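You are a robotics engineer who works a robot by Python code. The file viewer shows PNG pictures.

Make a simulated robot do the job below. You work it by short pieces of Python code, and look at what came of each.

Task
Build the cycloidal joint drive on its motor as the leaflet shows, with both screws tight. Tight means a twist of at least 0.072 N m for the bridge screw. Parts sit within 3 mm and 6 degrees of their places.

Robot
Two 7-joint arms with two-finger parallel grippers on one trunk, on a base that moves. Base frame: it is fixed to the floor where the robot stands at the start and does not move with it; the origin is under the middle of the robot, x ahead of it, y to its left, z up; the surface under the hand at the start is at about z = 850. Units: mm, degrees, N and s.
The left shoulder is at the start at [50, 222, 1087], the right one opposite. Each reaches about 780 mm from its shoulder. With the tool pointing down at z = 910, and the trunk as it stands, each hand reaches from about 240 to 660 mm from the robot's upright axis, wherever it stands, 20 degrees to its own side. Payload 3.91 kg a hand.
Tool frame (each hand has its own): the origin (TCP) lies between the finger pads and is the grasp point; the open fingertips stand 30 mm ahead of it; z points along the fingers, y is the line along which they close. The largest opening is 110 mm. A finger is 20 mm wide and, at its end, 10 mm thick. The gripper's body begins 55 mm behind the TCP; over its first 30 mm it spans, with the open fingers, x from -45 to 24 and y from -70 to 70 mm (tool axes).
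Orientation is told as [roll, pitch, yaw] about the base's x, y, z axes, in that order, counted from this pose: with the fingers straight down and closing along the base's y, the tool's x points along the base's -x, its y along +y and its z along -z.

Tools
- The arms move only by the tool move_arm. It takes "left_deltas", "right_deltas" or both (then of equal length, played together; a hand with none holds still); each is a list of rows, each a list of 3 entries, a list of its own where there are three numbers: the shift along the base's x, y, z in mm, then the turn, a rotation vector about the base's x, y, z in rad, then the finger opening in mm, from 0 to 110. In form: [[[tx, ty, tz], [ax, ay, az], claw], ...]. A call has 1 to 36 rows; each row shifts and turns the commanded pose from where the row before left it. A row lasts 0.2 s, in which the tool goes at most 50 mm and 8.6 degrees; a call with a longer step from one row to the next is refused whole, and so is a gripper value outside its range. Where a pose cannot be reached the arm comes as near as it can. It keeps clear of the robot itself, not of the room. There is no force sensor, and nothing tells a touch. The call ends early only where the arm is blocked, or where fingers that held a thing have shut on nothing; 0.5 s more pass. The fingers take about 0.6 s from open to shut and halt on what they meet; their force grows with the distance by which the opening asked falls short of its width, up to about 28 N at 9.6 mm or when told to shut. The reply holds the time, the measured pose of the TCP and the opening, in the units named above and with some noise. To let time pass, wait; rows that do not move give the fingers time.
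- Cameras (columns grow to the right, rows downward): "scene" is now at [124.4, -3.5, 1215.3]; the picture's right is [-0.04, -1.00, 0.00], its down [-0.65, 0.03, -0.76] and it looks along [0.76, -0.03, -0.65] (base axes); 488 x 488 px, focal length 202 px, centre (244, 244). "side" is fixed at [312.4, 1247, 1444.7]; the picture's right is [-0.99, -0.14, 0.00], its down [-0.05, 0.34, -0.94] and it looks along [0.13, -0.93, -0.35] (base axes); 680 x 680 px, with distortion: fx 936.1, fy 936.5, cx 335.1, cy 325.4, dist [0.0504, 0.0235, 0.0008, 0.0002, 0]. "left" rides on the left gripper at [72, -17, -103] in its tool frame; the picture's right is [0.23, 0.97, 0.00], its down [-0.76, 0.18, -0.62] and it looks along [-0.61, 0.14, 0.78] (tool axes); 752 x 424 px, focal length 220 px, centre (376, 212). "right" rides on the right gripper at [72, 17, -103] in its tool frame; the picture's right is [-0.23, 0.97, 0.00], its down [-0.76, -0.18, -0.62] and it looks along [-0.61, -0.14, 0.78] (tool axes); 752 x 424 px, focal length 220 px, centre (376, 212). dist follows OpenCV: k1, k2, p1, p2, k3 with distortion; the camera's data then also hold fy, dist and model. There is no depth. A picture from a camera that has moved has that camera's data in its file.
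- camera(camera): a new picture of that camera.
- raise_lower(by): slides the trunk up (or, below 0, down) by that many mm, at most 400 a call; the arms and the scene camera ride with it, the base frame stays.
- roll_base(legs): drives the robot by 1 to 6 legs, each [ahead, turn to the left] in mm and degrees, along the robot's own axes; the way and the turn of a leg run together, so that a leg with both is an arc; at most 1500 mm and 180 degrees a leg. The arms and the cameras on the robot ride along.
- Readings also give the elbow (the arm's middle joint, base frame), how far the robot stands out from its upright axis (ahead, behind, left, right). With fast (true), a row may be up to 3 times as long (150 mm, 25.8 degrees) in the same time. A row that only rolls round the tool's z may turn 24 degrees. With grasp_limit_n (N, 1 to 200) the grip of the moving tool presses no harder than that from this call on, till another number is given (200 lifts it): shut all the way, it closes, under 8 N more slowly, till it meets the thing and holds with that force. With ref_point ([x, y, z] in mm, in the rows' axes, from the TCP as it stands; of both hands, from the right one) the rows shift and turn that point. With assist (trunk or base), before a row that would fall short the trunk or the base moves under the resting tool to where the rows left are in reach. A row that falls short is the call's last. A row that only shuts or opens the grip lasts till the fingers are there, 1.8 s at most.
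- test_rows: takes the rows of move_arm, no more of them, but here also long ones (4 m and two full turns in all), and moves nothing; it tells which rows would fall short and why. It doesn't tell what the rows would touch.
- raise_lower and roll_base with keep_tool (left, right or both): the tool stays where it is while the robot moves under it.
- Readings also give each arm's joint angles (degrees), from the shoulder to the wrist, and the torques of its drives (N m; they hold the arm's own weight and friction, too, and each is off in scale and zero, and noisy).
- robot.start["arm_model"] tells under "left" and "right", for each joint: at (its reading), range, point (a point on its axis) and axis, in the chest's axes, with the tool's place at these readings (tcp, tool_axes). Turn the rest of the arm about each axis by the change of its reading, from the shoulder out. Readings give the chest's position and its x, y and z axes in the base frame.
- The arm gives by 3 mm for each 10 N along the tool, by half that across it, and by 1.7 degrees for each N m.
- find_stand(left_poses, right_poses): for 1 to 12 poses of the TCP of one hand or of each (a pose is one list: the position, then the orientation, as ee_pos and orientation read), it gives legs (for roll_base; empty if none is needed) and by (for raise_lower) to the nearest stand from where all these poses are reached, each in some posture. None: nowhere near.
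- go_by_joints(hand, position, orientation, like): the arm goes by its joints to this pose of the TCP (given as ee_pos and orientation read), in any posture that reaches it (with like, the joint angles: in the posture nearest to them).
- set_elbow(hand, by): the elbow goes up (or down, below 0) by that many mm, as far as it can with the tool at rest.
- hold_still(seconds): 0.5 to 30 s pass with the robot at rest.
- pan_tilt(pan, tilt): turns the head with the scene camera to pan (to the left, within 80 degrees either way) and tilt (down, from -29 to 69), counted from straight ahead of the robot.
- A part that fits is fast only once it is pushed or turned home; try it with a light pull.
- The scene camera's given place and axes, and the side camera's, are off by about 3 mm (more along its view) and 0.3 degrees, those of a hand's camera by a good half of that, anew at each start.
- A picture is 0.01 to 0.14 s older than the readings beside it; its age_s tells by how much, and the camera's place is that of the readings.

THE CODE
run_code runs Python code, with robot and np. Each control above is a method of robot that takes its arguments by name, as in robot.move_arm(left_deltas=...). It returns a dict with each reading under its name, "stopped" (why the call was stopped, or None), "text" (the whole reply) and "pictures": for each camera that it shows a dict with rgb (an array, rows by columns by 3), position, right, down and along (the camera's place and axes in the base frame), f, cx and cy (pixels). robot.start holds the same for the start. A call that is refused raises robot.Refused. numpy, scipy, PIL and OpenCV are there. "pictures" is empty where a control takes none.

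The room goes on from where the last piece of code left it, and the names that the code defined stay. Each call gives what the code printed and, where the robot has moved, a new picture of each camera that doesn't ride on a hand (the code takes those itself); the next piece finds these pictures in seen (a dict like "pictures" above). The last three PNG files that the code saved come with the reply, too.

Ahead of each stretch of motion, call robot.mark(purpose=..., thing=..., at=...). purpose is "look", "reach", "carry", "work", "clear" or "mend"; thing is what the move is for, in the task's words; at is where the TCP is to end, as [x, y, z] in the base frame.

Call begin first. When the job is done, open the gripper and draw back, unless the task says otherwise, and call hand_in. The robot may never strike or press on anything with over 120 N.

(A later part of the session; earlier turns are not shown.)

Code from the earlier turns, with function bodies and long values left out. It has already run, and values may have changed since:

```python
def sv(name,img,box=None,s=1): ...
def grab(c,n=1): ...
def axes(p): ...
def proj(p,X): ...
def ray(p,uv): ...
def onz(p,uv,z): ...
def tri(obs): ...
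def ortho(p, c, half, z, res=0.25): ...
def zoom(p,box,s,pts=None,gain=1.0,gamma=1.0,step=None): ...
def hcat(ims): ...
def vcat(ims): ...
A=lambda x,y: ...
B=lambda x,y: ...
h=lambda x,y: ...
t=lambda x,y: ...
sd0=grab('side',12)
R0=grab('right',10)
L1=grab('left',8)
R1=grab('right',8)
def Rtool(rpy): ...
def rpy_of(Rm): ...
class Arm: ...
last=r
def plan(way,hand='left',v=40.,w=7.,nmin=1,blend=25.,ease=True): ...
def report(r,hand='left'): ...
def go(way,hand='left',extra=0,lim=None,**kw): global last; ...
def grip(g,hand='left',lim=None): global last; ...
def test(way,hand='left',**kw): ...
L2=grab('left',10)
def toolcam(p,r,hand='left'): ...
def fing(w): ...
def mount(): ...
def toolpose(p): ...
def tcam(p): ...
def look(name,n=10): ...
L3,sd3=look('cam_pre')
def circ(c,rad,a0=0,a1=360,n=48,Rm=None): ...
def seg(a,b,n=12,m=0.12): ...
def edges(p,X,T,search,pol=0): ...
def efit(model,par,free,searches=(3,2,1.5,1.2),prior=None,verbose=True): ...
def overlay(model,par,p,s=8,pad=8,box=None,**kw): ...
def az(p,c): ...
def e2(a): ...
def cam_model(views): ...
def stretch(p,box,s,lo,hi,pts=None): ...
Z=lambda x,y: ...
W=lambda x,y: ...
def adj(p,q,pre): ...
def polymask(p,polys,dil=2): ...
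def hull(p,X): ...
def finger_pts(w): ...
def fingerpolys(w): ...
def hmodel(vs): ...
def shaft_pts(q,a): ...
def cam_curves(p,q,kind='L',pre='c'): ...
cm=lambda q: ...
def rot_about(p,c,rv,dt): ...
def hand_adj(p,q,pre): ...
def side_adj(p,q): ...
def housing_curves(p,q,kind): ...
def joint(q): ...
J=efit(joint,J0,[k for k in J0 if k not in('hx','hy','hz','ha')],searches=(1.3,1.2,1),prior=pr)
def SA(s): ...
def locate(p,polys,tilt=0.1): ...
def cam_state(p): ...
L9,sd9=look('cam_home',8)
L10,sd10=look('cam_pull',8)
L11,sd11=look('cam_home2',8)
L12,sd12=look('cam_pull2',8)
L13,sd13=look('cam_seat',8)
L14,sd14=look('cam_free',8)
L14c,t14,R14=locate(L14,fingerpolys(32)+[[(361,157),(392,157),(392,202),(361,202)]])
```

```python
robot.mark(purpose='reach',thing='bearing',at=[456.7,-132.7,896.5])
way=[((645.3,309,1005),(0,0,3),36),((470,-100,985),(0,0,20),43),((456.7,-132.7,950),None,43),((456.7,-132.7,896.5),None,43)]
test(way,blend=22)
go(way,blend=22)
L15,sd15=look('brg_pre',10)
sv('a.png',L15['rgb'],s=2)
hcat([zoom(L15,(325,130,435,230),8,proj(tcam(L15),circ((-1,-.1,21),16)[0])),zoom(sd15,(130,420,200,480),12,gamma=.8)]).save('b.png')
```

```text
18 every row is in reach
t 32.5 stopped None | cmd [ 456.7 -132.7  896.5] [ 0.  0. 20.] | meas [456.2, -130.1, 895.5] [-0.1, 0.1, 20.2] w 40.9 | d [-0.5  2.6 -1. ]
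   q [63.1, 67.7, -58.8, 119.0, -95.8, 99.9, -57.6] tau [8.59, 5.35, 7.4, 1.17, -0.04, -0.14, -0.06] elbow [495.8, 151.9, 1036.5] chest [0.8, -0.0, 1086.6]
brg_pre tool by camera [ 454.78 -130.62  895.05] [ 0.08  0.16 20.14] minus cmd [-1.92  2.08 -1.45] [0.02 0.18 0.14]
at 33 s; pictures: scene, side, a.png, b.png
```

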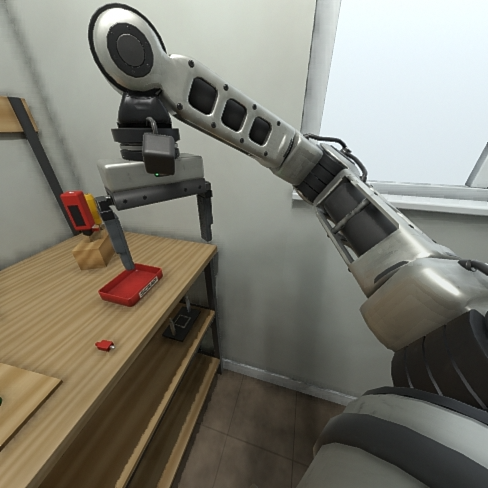

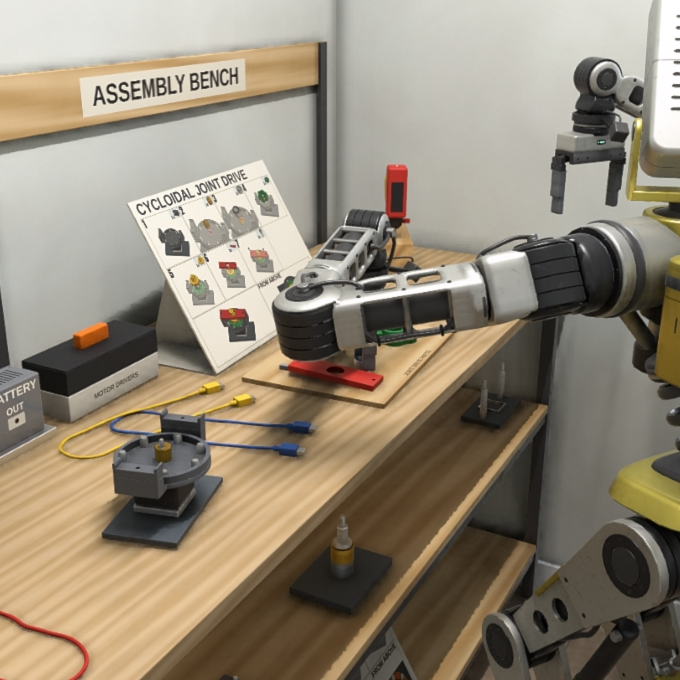

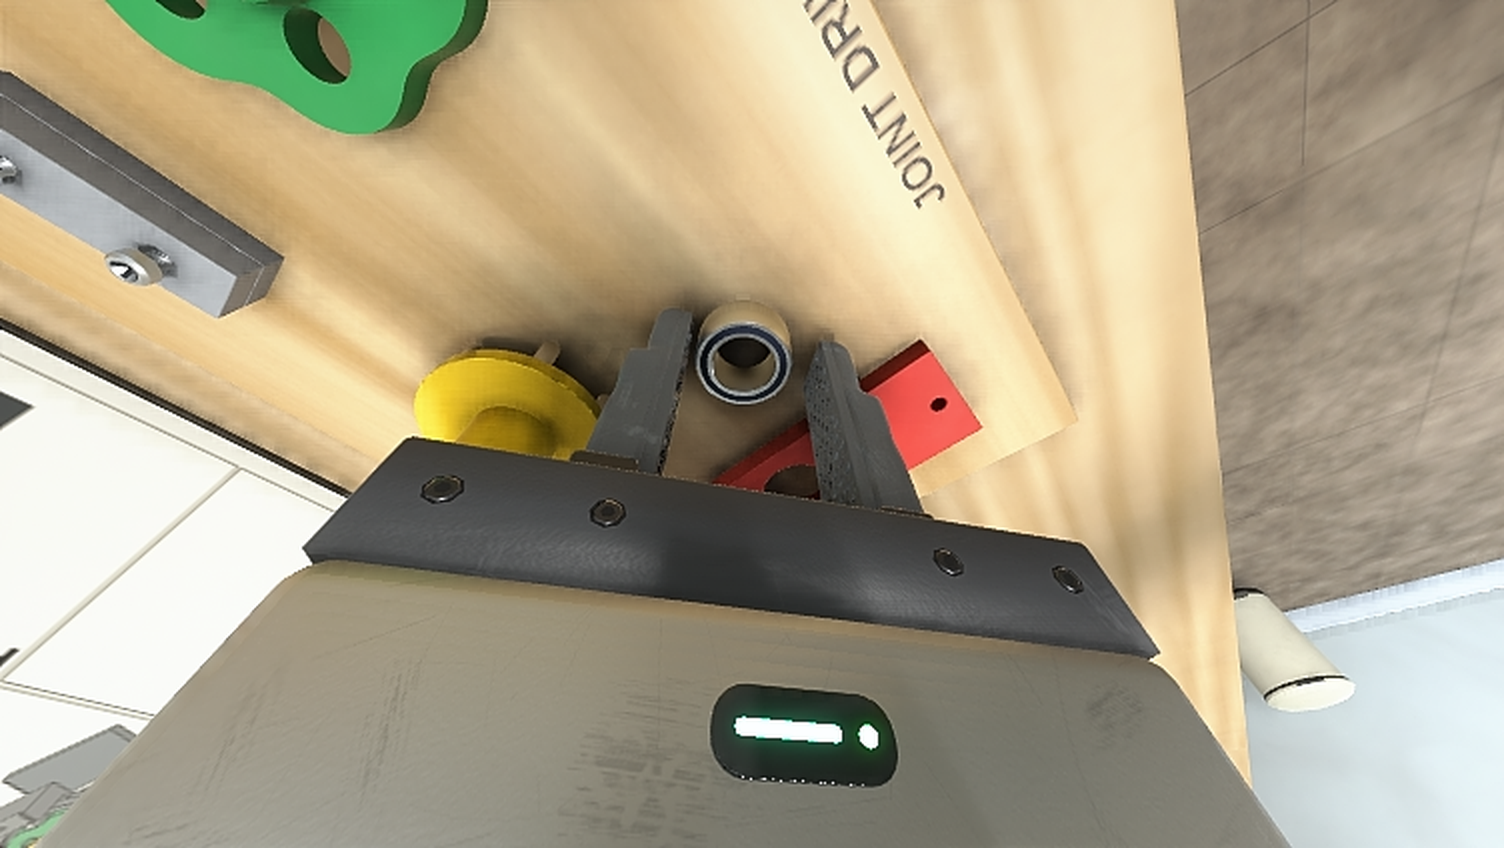

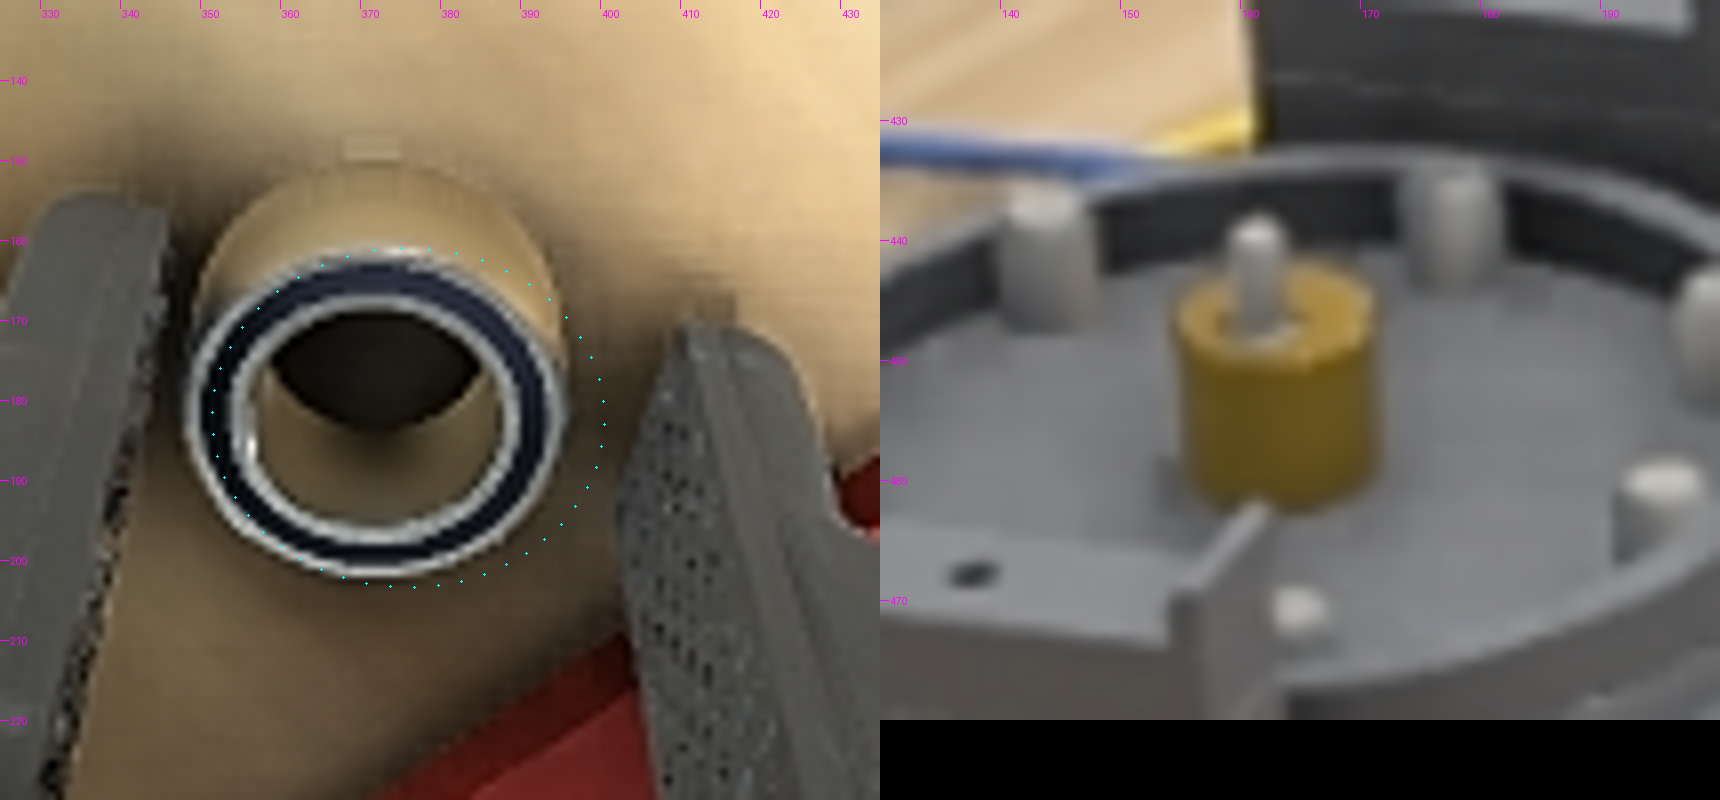

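```python
go([((457.5,-135.0,896.5),None,35)],v=5)
grip(0)
L16,sd16=look('brg_grip',8)
if last['left_gripper_width']>26:
    robot.mark(purpose='carry',thing='bearing',at=[645.4,309,953])
    way=[((457.5,-135,950),None,0),((610,230,1012),None,0),((645.4,308.5,1005),None,0),((645.4,308.5,985),None,0)]
    go(way,blend=22)
    L17,sd17=look('brg_hover',14)
    hcat([zoom(L16,(325,130,435,230),7),zoom(L17,(325,130,435,230),7)]).save('a.png')
    hcat([zoom(sd17,(130,400,200,480),12,gamma=.8),zoom(L15,(40,110,100,155),14)]).save('b.png')
```

```text
t 33.2 stopped None | cmd [ 457.5 -135.   896.5] [ 0.  0. 20.] | meas [456.3, -132.2, 897.7] [-0.1, 0.1, 20.2] w 35.1 | d [-1.2  2.8  1.2]
   q [63.3, 67.2, -58.7, 118.7, -95.8, 100.2, -57.5] tau [9.14, 4.52, 7.16, 0.61, -0.07, -0.1, -0.08] elbow [496.3, 145.4, 1033.8] chest [0.8, -0.0, 1086.5]
t 33.8 stopped None | cmd [ 457.5 -135.   896.5] [ 0.  0. 20.] | meas [456.3, -132.3, 897.6] [-0.1, 0.1, 20.2] w 30.6 | d [-1.2  2.7  1.1]
   q [63.3, 67.2, -58.8, 118.7, -95.8, 100.2, -57.5] tau [9.06, 4.6, 7.13, 1.11, -0.07, -0.03, -0.03] elbow [496.3, 145.4, 1033.8] chest [0.8, -0.0, 1086.5]
brg_grip tool by camera [ 456.68 -132.83  896.13] [-0.08  0.14 20.18] minus cmd [-0.82  2.17 -0.37] [-0.12  0.11  0.18]
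t 37.6 stopped None | cmd [645.4 308.5 985. ] [ 0.  0. 20.] | meas [643.6, 310.2, 984.1] [0.2, 0.0, 20.1] w 30.6 | d [-1.8  1.7 -0.9]
   q [68.7, 118.9, -67.6, 72.9, -81.5, 96.5, -149.4] tau [-1.12, 8.24, 7.42, -0.17, -0.06, -0.08, -0.06] elbow [359.1, 341.4, 1139.4] chest [1.6, 0.6, 1086.4]
brg_hover tool by camera [643.7  309.21 984.81] [ 0.36  0.1  20.15] minus cmd [-1.7   0.71 -0.19] [0.31 0.22 0.15]
at 38 s; pictures: scene, side, a.png, b.png
```

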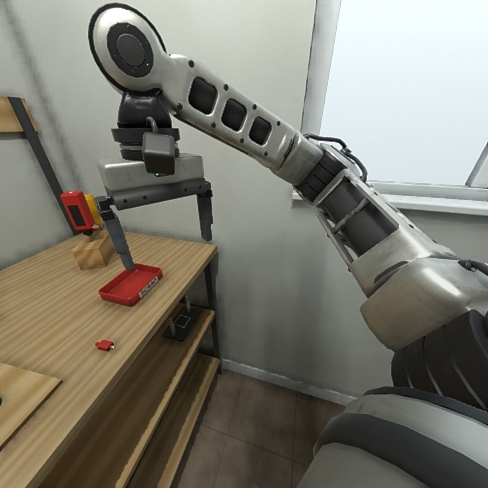

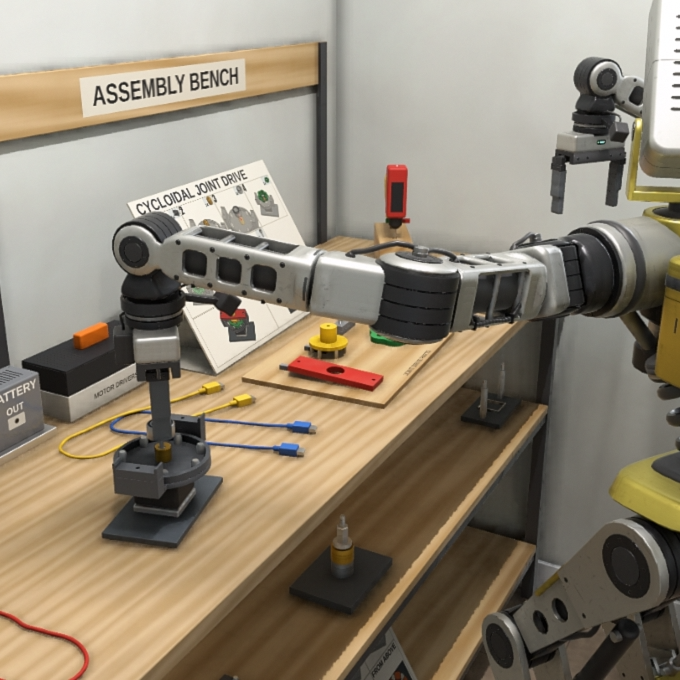

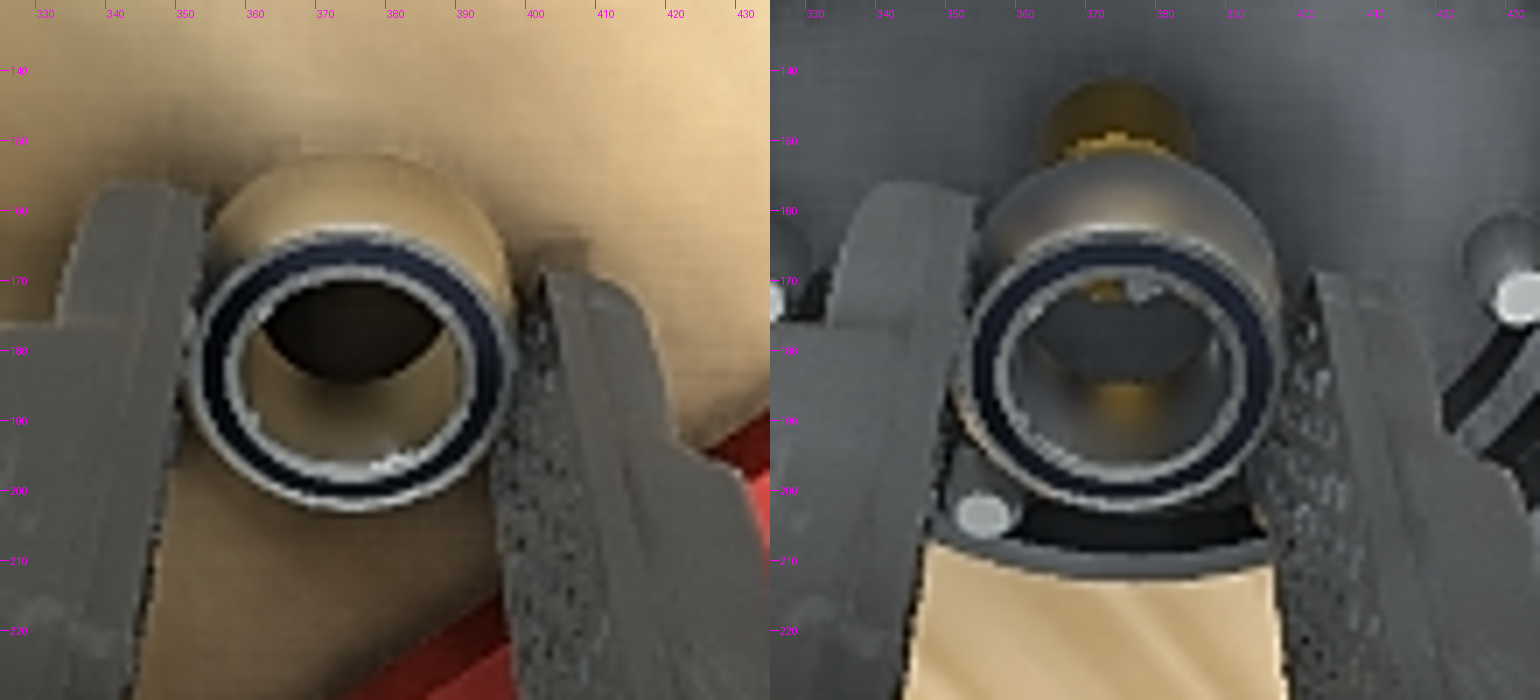

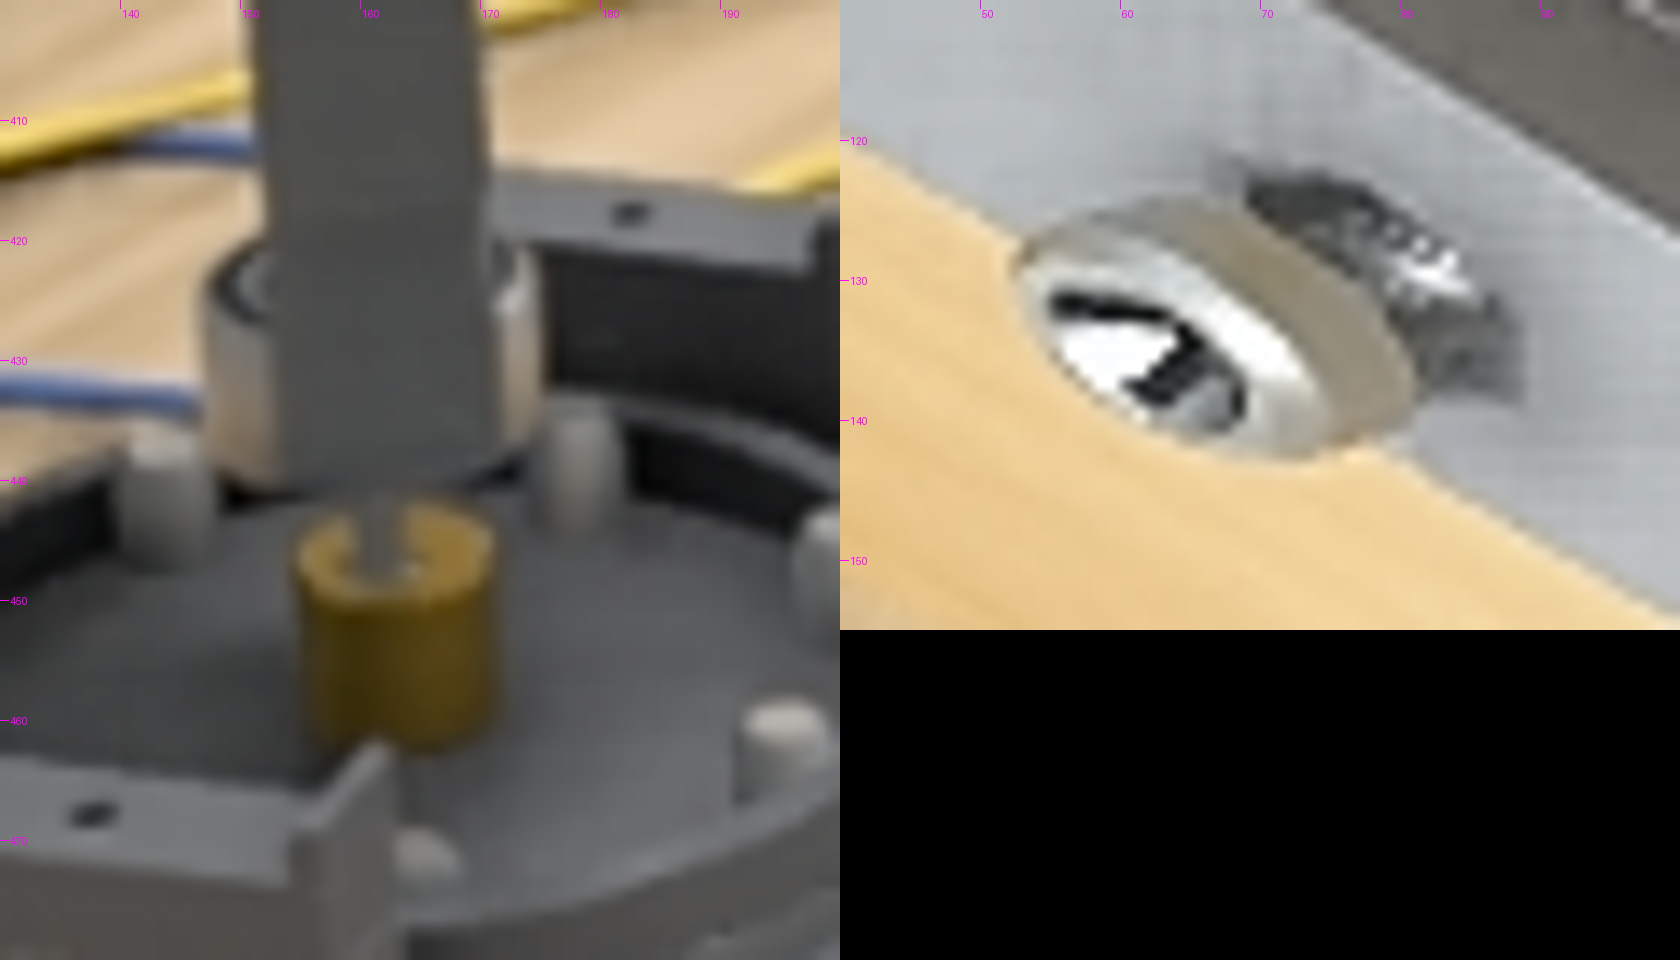

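```python
def sil(p,c,r,z0,z1,n=8):
    A_=az(p,c);o=[]
    for s in(-1,1):
        b=np.array([c[0],c[1],0])+r*e2(A_+s*np.degrees(np.arccos(r/np.linalg.norm((p['position']-c)[:2]))))
        o.append((p,*seg(b+[0,0,z0],b+[0,0,z1],n)))
    return o
brgpoly=[[(348,150),(402,150),(402,204),(348,204)]]
def brg_state(Lp,Sp):
    o,t_,R_=locate(Lp,fingerpolys(30.6)+brgpoly)
    pf=polymask(o,fingerpolys(30.6),0);s=SA(Sp)
    def m(q):
        c=np.array([q['x'],q['y'],q['z']]);A_=az(pf,c)
        return [(pf,*circ(c,q['r1'])),(pf,*circ(c,q['r2'])),(pf,*circ(c-[0,0,q['h']],q['r'],A_-80,A_+80,30))]+sil(s,c,q['r'],c[2]-1,c[2]-q['h'],14)
    c=t_+R_@[-1,-.1,22]
    q=efit(m,dict(x=c[0],y=c[1],z=c[2],r=15.9,r1=11.9,r2=14.4,h=16),['x','y','z','r','r1','r2','h'],searches=(1.4,1.2,1))
    print('in tool',R_.T@(np.array([q['x'],q['y'],q['z']])-t_))
    return m,q
m,q=brg_state(L17,sd17)
s15=SA(sd15)
mc=lambda q:sil(s15,np.array([q['x'],q['y'],925]),q['r'],918,932,14)
qc=efit(mc,dict(x=645,y=309.15,r=9.7),['x','r'],searches=(1.5,1))
hcat([overlay(m,q,L17,12),overlay(m,q,sd17,14)]).save('a.png')
```

```text
n 230 rms 0.21 vx=-0.07(0.08) vy=0.20(0.07) vz=1.00(0.06) va=-0.07(0.07) vb=-0.07(0.07) vc=-0.26(0.03)
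tool in housing frame [643.62 309.41 985.81] [ 0.27  0.06 19.9 ] minus cmd [-1.78  0.91  0.81]
n 126 rms 0.16 x=645.71(0.04) y=310.02(0.03) z=963.96(0.08) r=15.98(0.04) r1=11.85(0.02) r2=14.12(0.02) h=18.31(0.18)
in tool [-2.19 -0.24 21.85]
n 26 rms 0.10 x=644.95(0.03) r=9.50(0.03)
at 38 s; pictures: a.png
```

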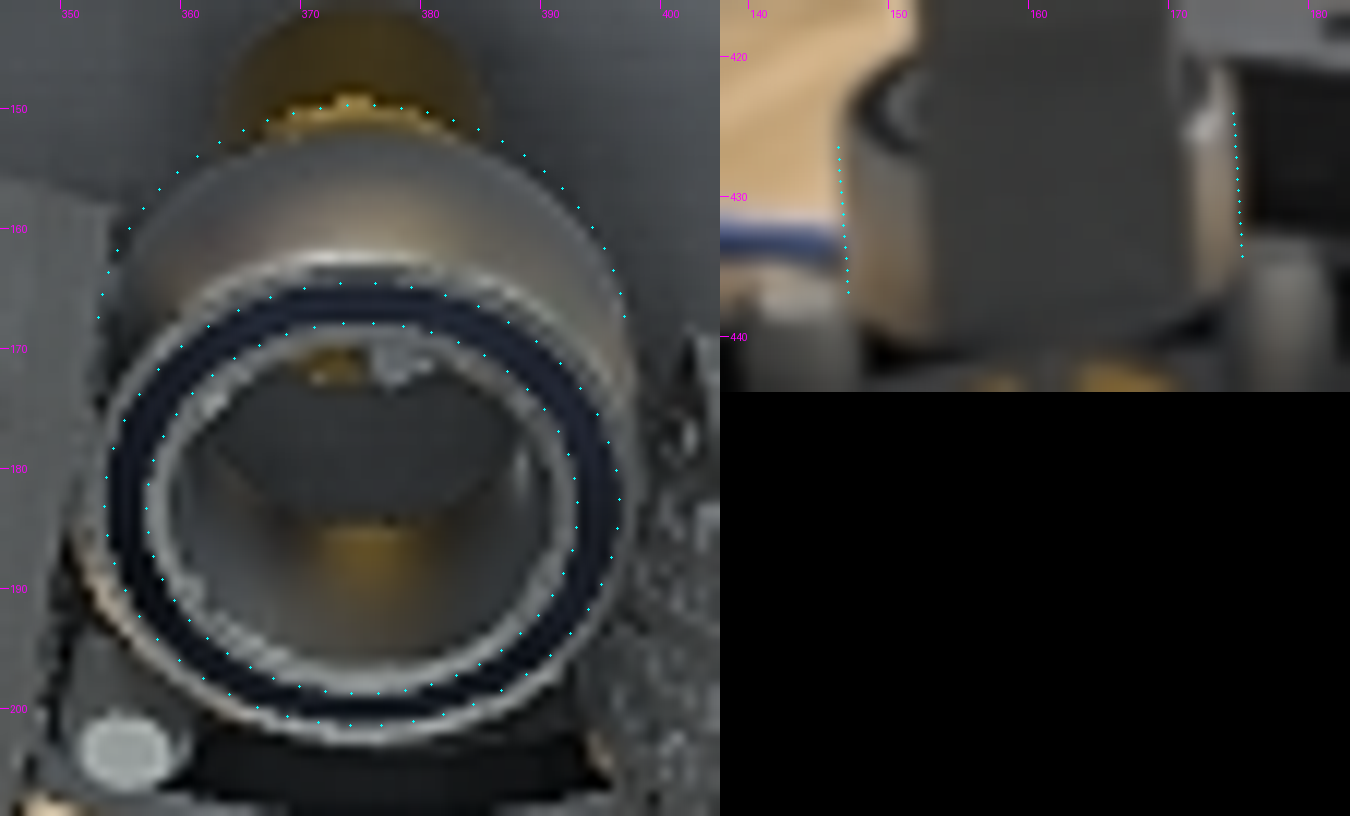

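```python
go([((644.6,307.75,972),(-0.25,-0.05,20),0)],v=6)
L18,sd18=look('brg_low',10)
o,t_,R_=locate(L18,fingerpolys(30.6)+brgpoly)
bt=np.array([-2.19,-.24,21.85+16])
print(t_+R_@bt)
m,q=brg_state(L18,sd18)
hcat([overlay(m,q,L18,12),overlay(m,q,sd18,14,box=(135,420,190,470))]).save('a.png')
```

```text
t 38.9 stopped None | cmd [644.6  307.75 972.  ] [-0.25 -0.05 20.  ] | meas [644.2, 309.1, 970.5] [-0.4, 0.1, 20.1] w 30.6 | d [-0.4   1.35 -1.5 ]
   q [71.8, 118.9, -71.1, 73.6, -82.1, 95.0, -149.2] tau [-1.57, 6.03, 7.41, -0.24, -0.11, -0.05, 0.0] elbow [355.8, 342.7, 1134.9] chest [-0.3, -0.7, 1086.8]
brg_low tool by camera [643.9  308.26 971.46] [-0.35  0.14 20.13] minus cmd [-0.7   0.51 -0.54] [-0.16  0.14  0.13]
n 243 rms 0.19 vx=-0.29(0.05) vy=0.75(0.04) vz=1.69(0.05) va=-0.03(0.05) vb=-0.07(0.05) vc=-0.19(0.03)
tool in housing frame [643.61 309.02 973.15] [-0.4   0.08 19.94] minus cmd [-0.99  1.27  1.15]
[645.79 309.28 935.3 ]
n 243 rms 0.19 vx=-0.29(0.05) vy=0.75(0.04) vz=1.69(0.05) va=-0.03(0.05) vb=-0.07(0.05) vc=-0.19(0.03)
tool in housing frame [643.61 309.02 973.15] [-0.4   0.08 19.94] minus cmd [-0.99  1.27  1.15]
n 127 rms 0.24 x=644.66(0.17) y=308.67(0.11) z=953.47(0.33) r=15.75(0.10) r1=11.61(0.04) r2=13.87(0.05) h=15.10(0.39)
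in tool [-0.89 -0.55 19.69]
at 39 s; pictures: scene, side, a.png
```

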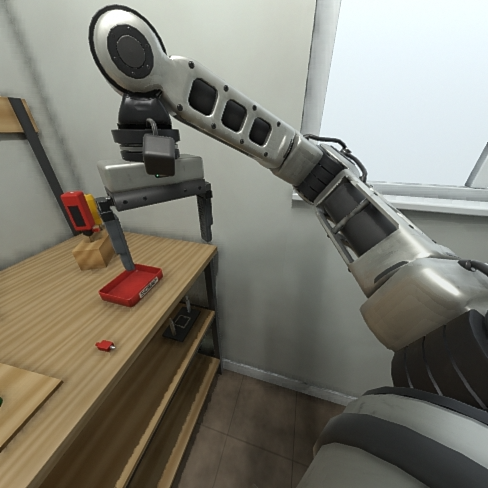

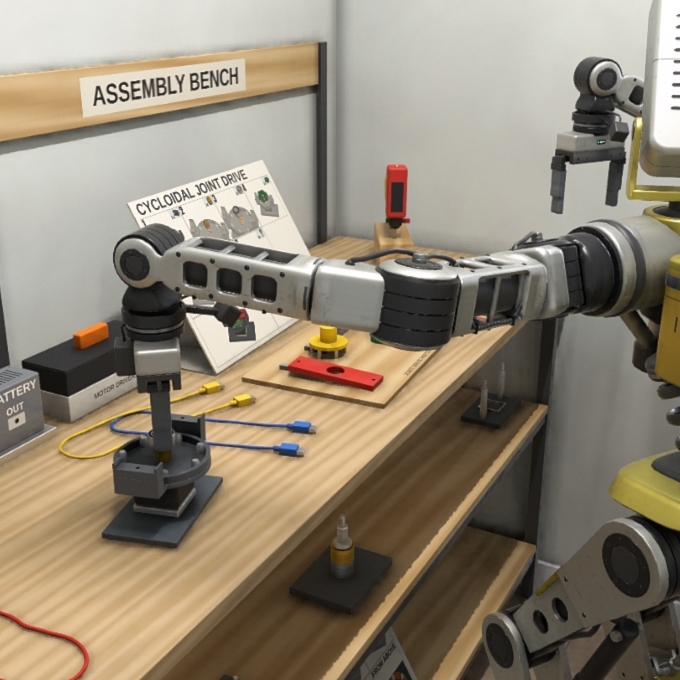

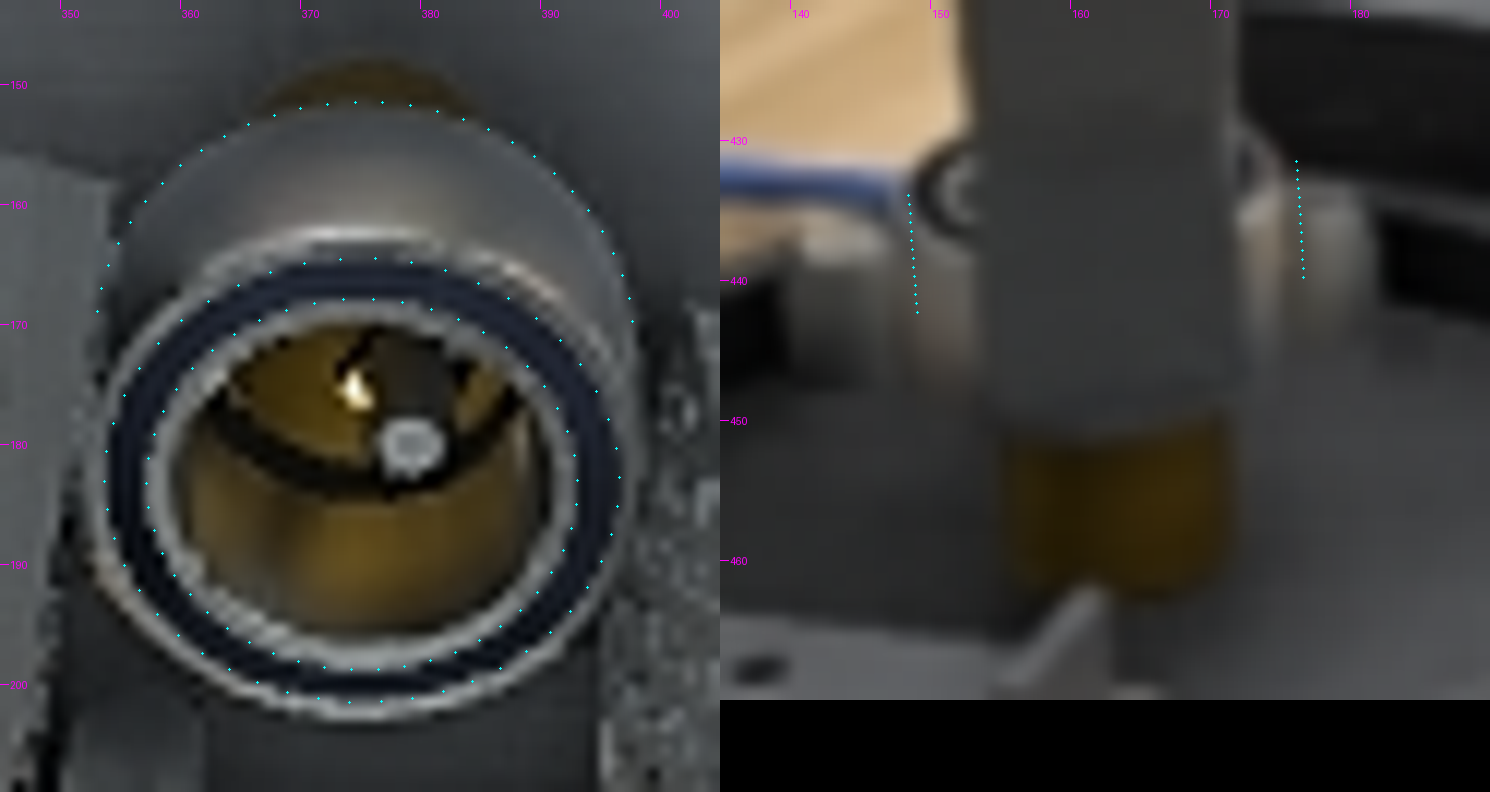

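```python
robot.mark(purpose='work',thing='bearing',at=[644.1,307.6,953])
go([((644.1,307.6,971),(0,-0.05,20),0),((644.1,307.6,964.5),None,0)],v=3,blend=0.5)
L19,sd19=look('brg_in',6)
o,t_,R_=locate(L19,fingerpolys(30.6)+brgpoly);print(t_+R_@bt)
if t_[2]-964.5<2.0:
    go([((644.1,307.6,949),None,0)],v=5,extra=1)
    L20,sd20=look('brg_home',6)
    o,t_,R_=locate(L20,fingerpolys(30.6)+brgpoly);print(t_+R_@bt)
    hcat([zoom(L19,(340,140,410,210),10),zoom(L20,(340,140,410,210),10)]).save('a.png')
else: zoom(L19,(340,140,410,210),10).save('a.png')
```

```text
t 40.1 stopped None | cmd [644.1 307.6 964.5] [ 0.   -0.05 20.  ] | meas [643.6, 309.9, 965.1] [0.2, 0.0, 20.1] w 30.6 | d [-0.5  2.3  0.6]
   q [71.8, 119.1, -72.4, 74.5, -82.2, 93.8, -148.8] tau [-1.16, 7.55, 7.34, -0.23, -0.06, -0.08, -0.07] elbow [360.0, 344.9, 1130.9] chest [-0.3, -0.8, 1086.7]
brg_in tool by camera [643.06 309.67 965.01] [ 0.3   0.01 20.07] minus cmd [-1.04  2.07  0.51] [0.26 0.16 0.07]
n 247 rms 0.21 vx=-0.28(0.05) vy=-1.00(0.05) vz=1.01(0.05) va=-0.09(0.06) vb=-0.09(0.06) vc=-0.16(0.03)
tool in housing frame [642.77 308.68 966.02] [ 0.18 -0.04 19.91] minus cmd [-1.33  1.08  1.52]
[644.9  309.32 928.17]
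t 41.6 stopped None | cmd [644.1 307.6 949. ] [ 0.   -0.05 20.  ] | meas [641.9, 309.1, 954.2] [-0.1, -0.4, 20.3] w 30.6 | d [-2.2  1.5  5.2]
   q [72.4, 119.2, -75.0, 75.0, -81.7, 91.5, -148.7] tau [-2.97, 5.09, 4.65, 0.15, 0.09, 0.06, -0.01] elbow [357.2, 346.5, 1130.2] chest [-0.7, -0.4, 1087.3]
brg_home tool by camera [642.65 309.79 953.53] [-0.   -0.24 20.22] minus cmd [-1.45  2.19  4.53] [ 0.06 -0.18  0.22]
n 241 rms 0.23 vx=0.03(0.04) vy=-1.08(0.03) vz=0.96(0.05) va=0.01(0.05) vb=-0.02(0.06) vc=-0.23(0.03)
tool in housing frame [642.67 308.7  954.5 ] [ 0.   -0.26 20.  ] minus cmd [-1.43  1.1   5.5 ]
[644.97 309.29 916.66]
at 42 s; pictures: scene, side, a.png
```

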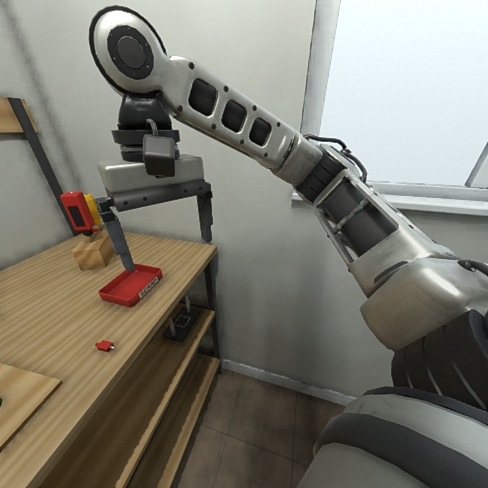

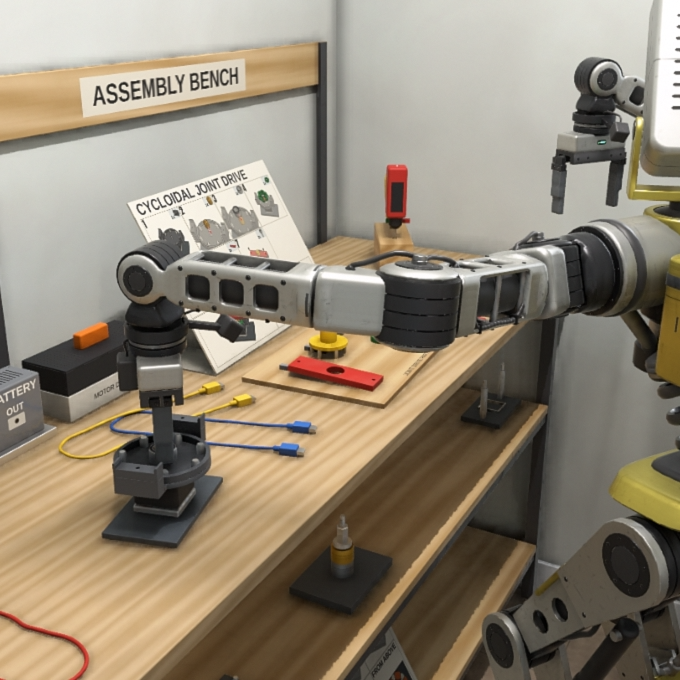

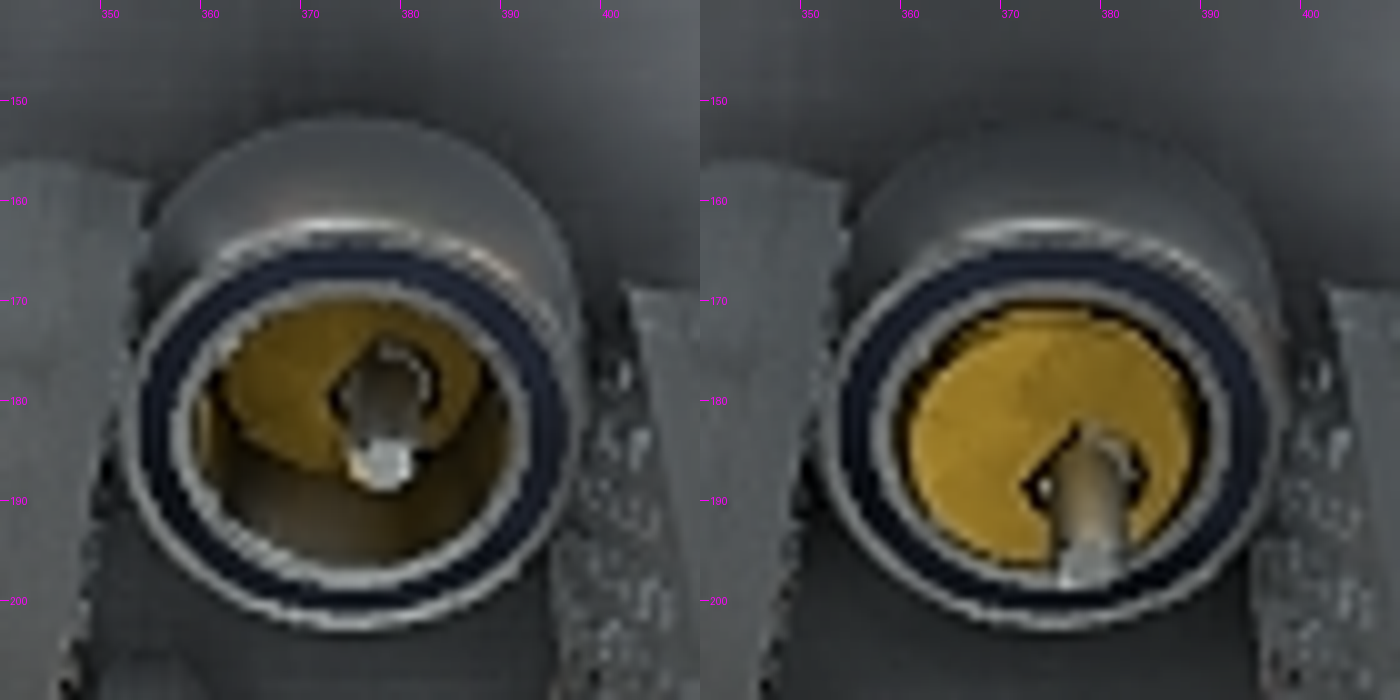

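```python
robot.mark(purpose='clear',thing='bearing',at=[644.1,307.6,953.3])
go([((644.1,307.6,953.2),None,0)],v=5)
grip(50)
robot.mark(purpose='reach',thing='cycloid disc',at=[423,-273.5,900.5])
way=[((644.1,307.6,1005),None,54),((445,-220,990),(0,0,4.5),54),((423,-273.5,960),None,54),((423,-273.5,915),None,54)]
test(way,blend=22)
go(way,blend=22)
L21,sd21=look('disc_hover',12)
sv('a.png',L21['rgb'],s=2)
hcat([zoom(L21,(305,100,445,230),7),zoom(sd0,(360,315,425,355),14)]).save('b.png')
```

```text
t 42.5 stopped None | cmd [644.1 307.6 953.2] [ 0.   -0.05 20.  ] | meas [642.0, 309.0, 954.3] [0.1, -0.2, 20.1] w 30.6 | d [-2.1  1.4  1.1]
   q [72.2, 119.2, -74.8, 75.1, -81.8, 91.7, -148.7] tau [-2.6, 5.69, 7.55, -0.48, -0.09, 0.02, -0.07] elbow [357.2, 346.5, 1130.2] chest [-0.4, -0.6, 1087.6]
t 43.1 stopped None | cmd [644.1 307.6 953.2] [ 0.   -0.05 20.  ] | meas [642.0, 308.9, 954.3] [0.2, -0.2, 20.1] w 49.7 | d [-2.1  1.3  1.1]
   q [72.1, 119.2, -74.8, 75.0, -81.8, 91.8, -148.7] tau [-2.11, 6.81, 7.46, -0.58, -0.06, -0.03, -0.04] elbow [357.2, 346.5, 1130.2] chest [-0.3, -0.6, 1087.7]
21 every row is in reach
t 47.7 stopped None | cmd [ 423.  -273.5  915. ] [0.  0.  4.5] | meas [420.6, -272.5, 915.0] [0.1, 0.0, 4.6] w 53.7 | d [-2.4  1.   0. ]
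   q [86.4, 41.3, -81.7, 96.7, -92.1, 96.3, -66.3] tau [13.7, 1.17, 7.81, 0.94, -0.1, -0.1, -0.01] elbow [494.9, 8.0, 1074.3] chest [-0.5, 0.0, 1086.3]
disc_hover tool by camera [ 420.66 -271.38  915.38] [ 0.17 -0.08  4.51] minus cmd [-2.34  2.12  0.38] [ 0.18 -0.06  0.01]
at 48 s; pictures: scene, side, a.png, b.png
```

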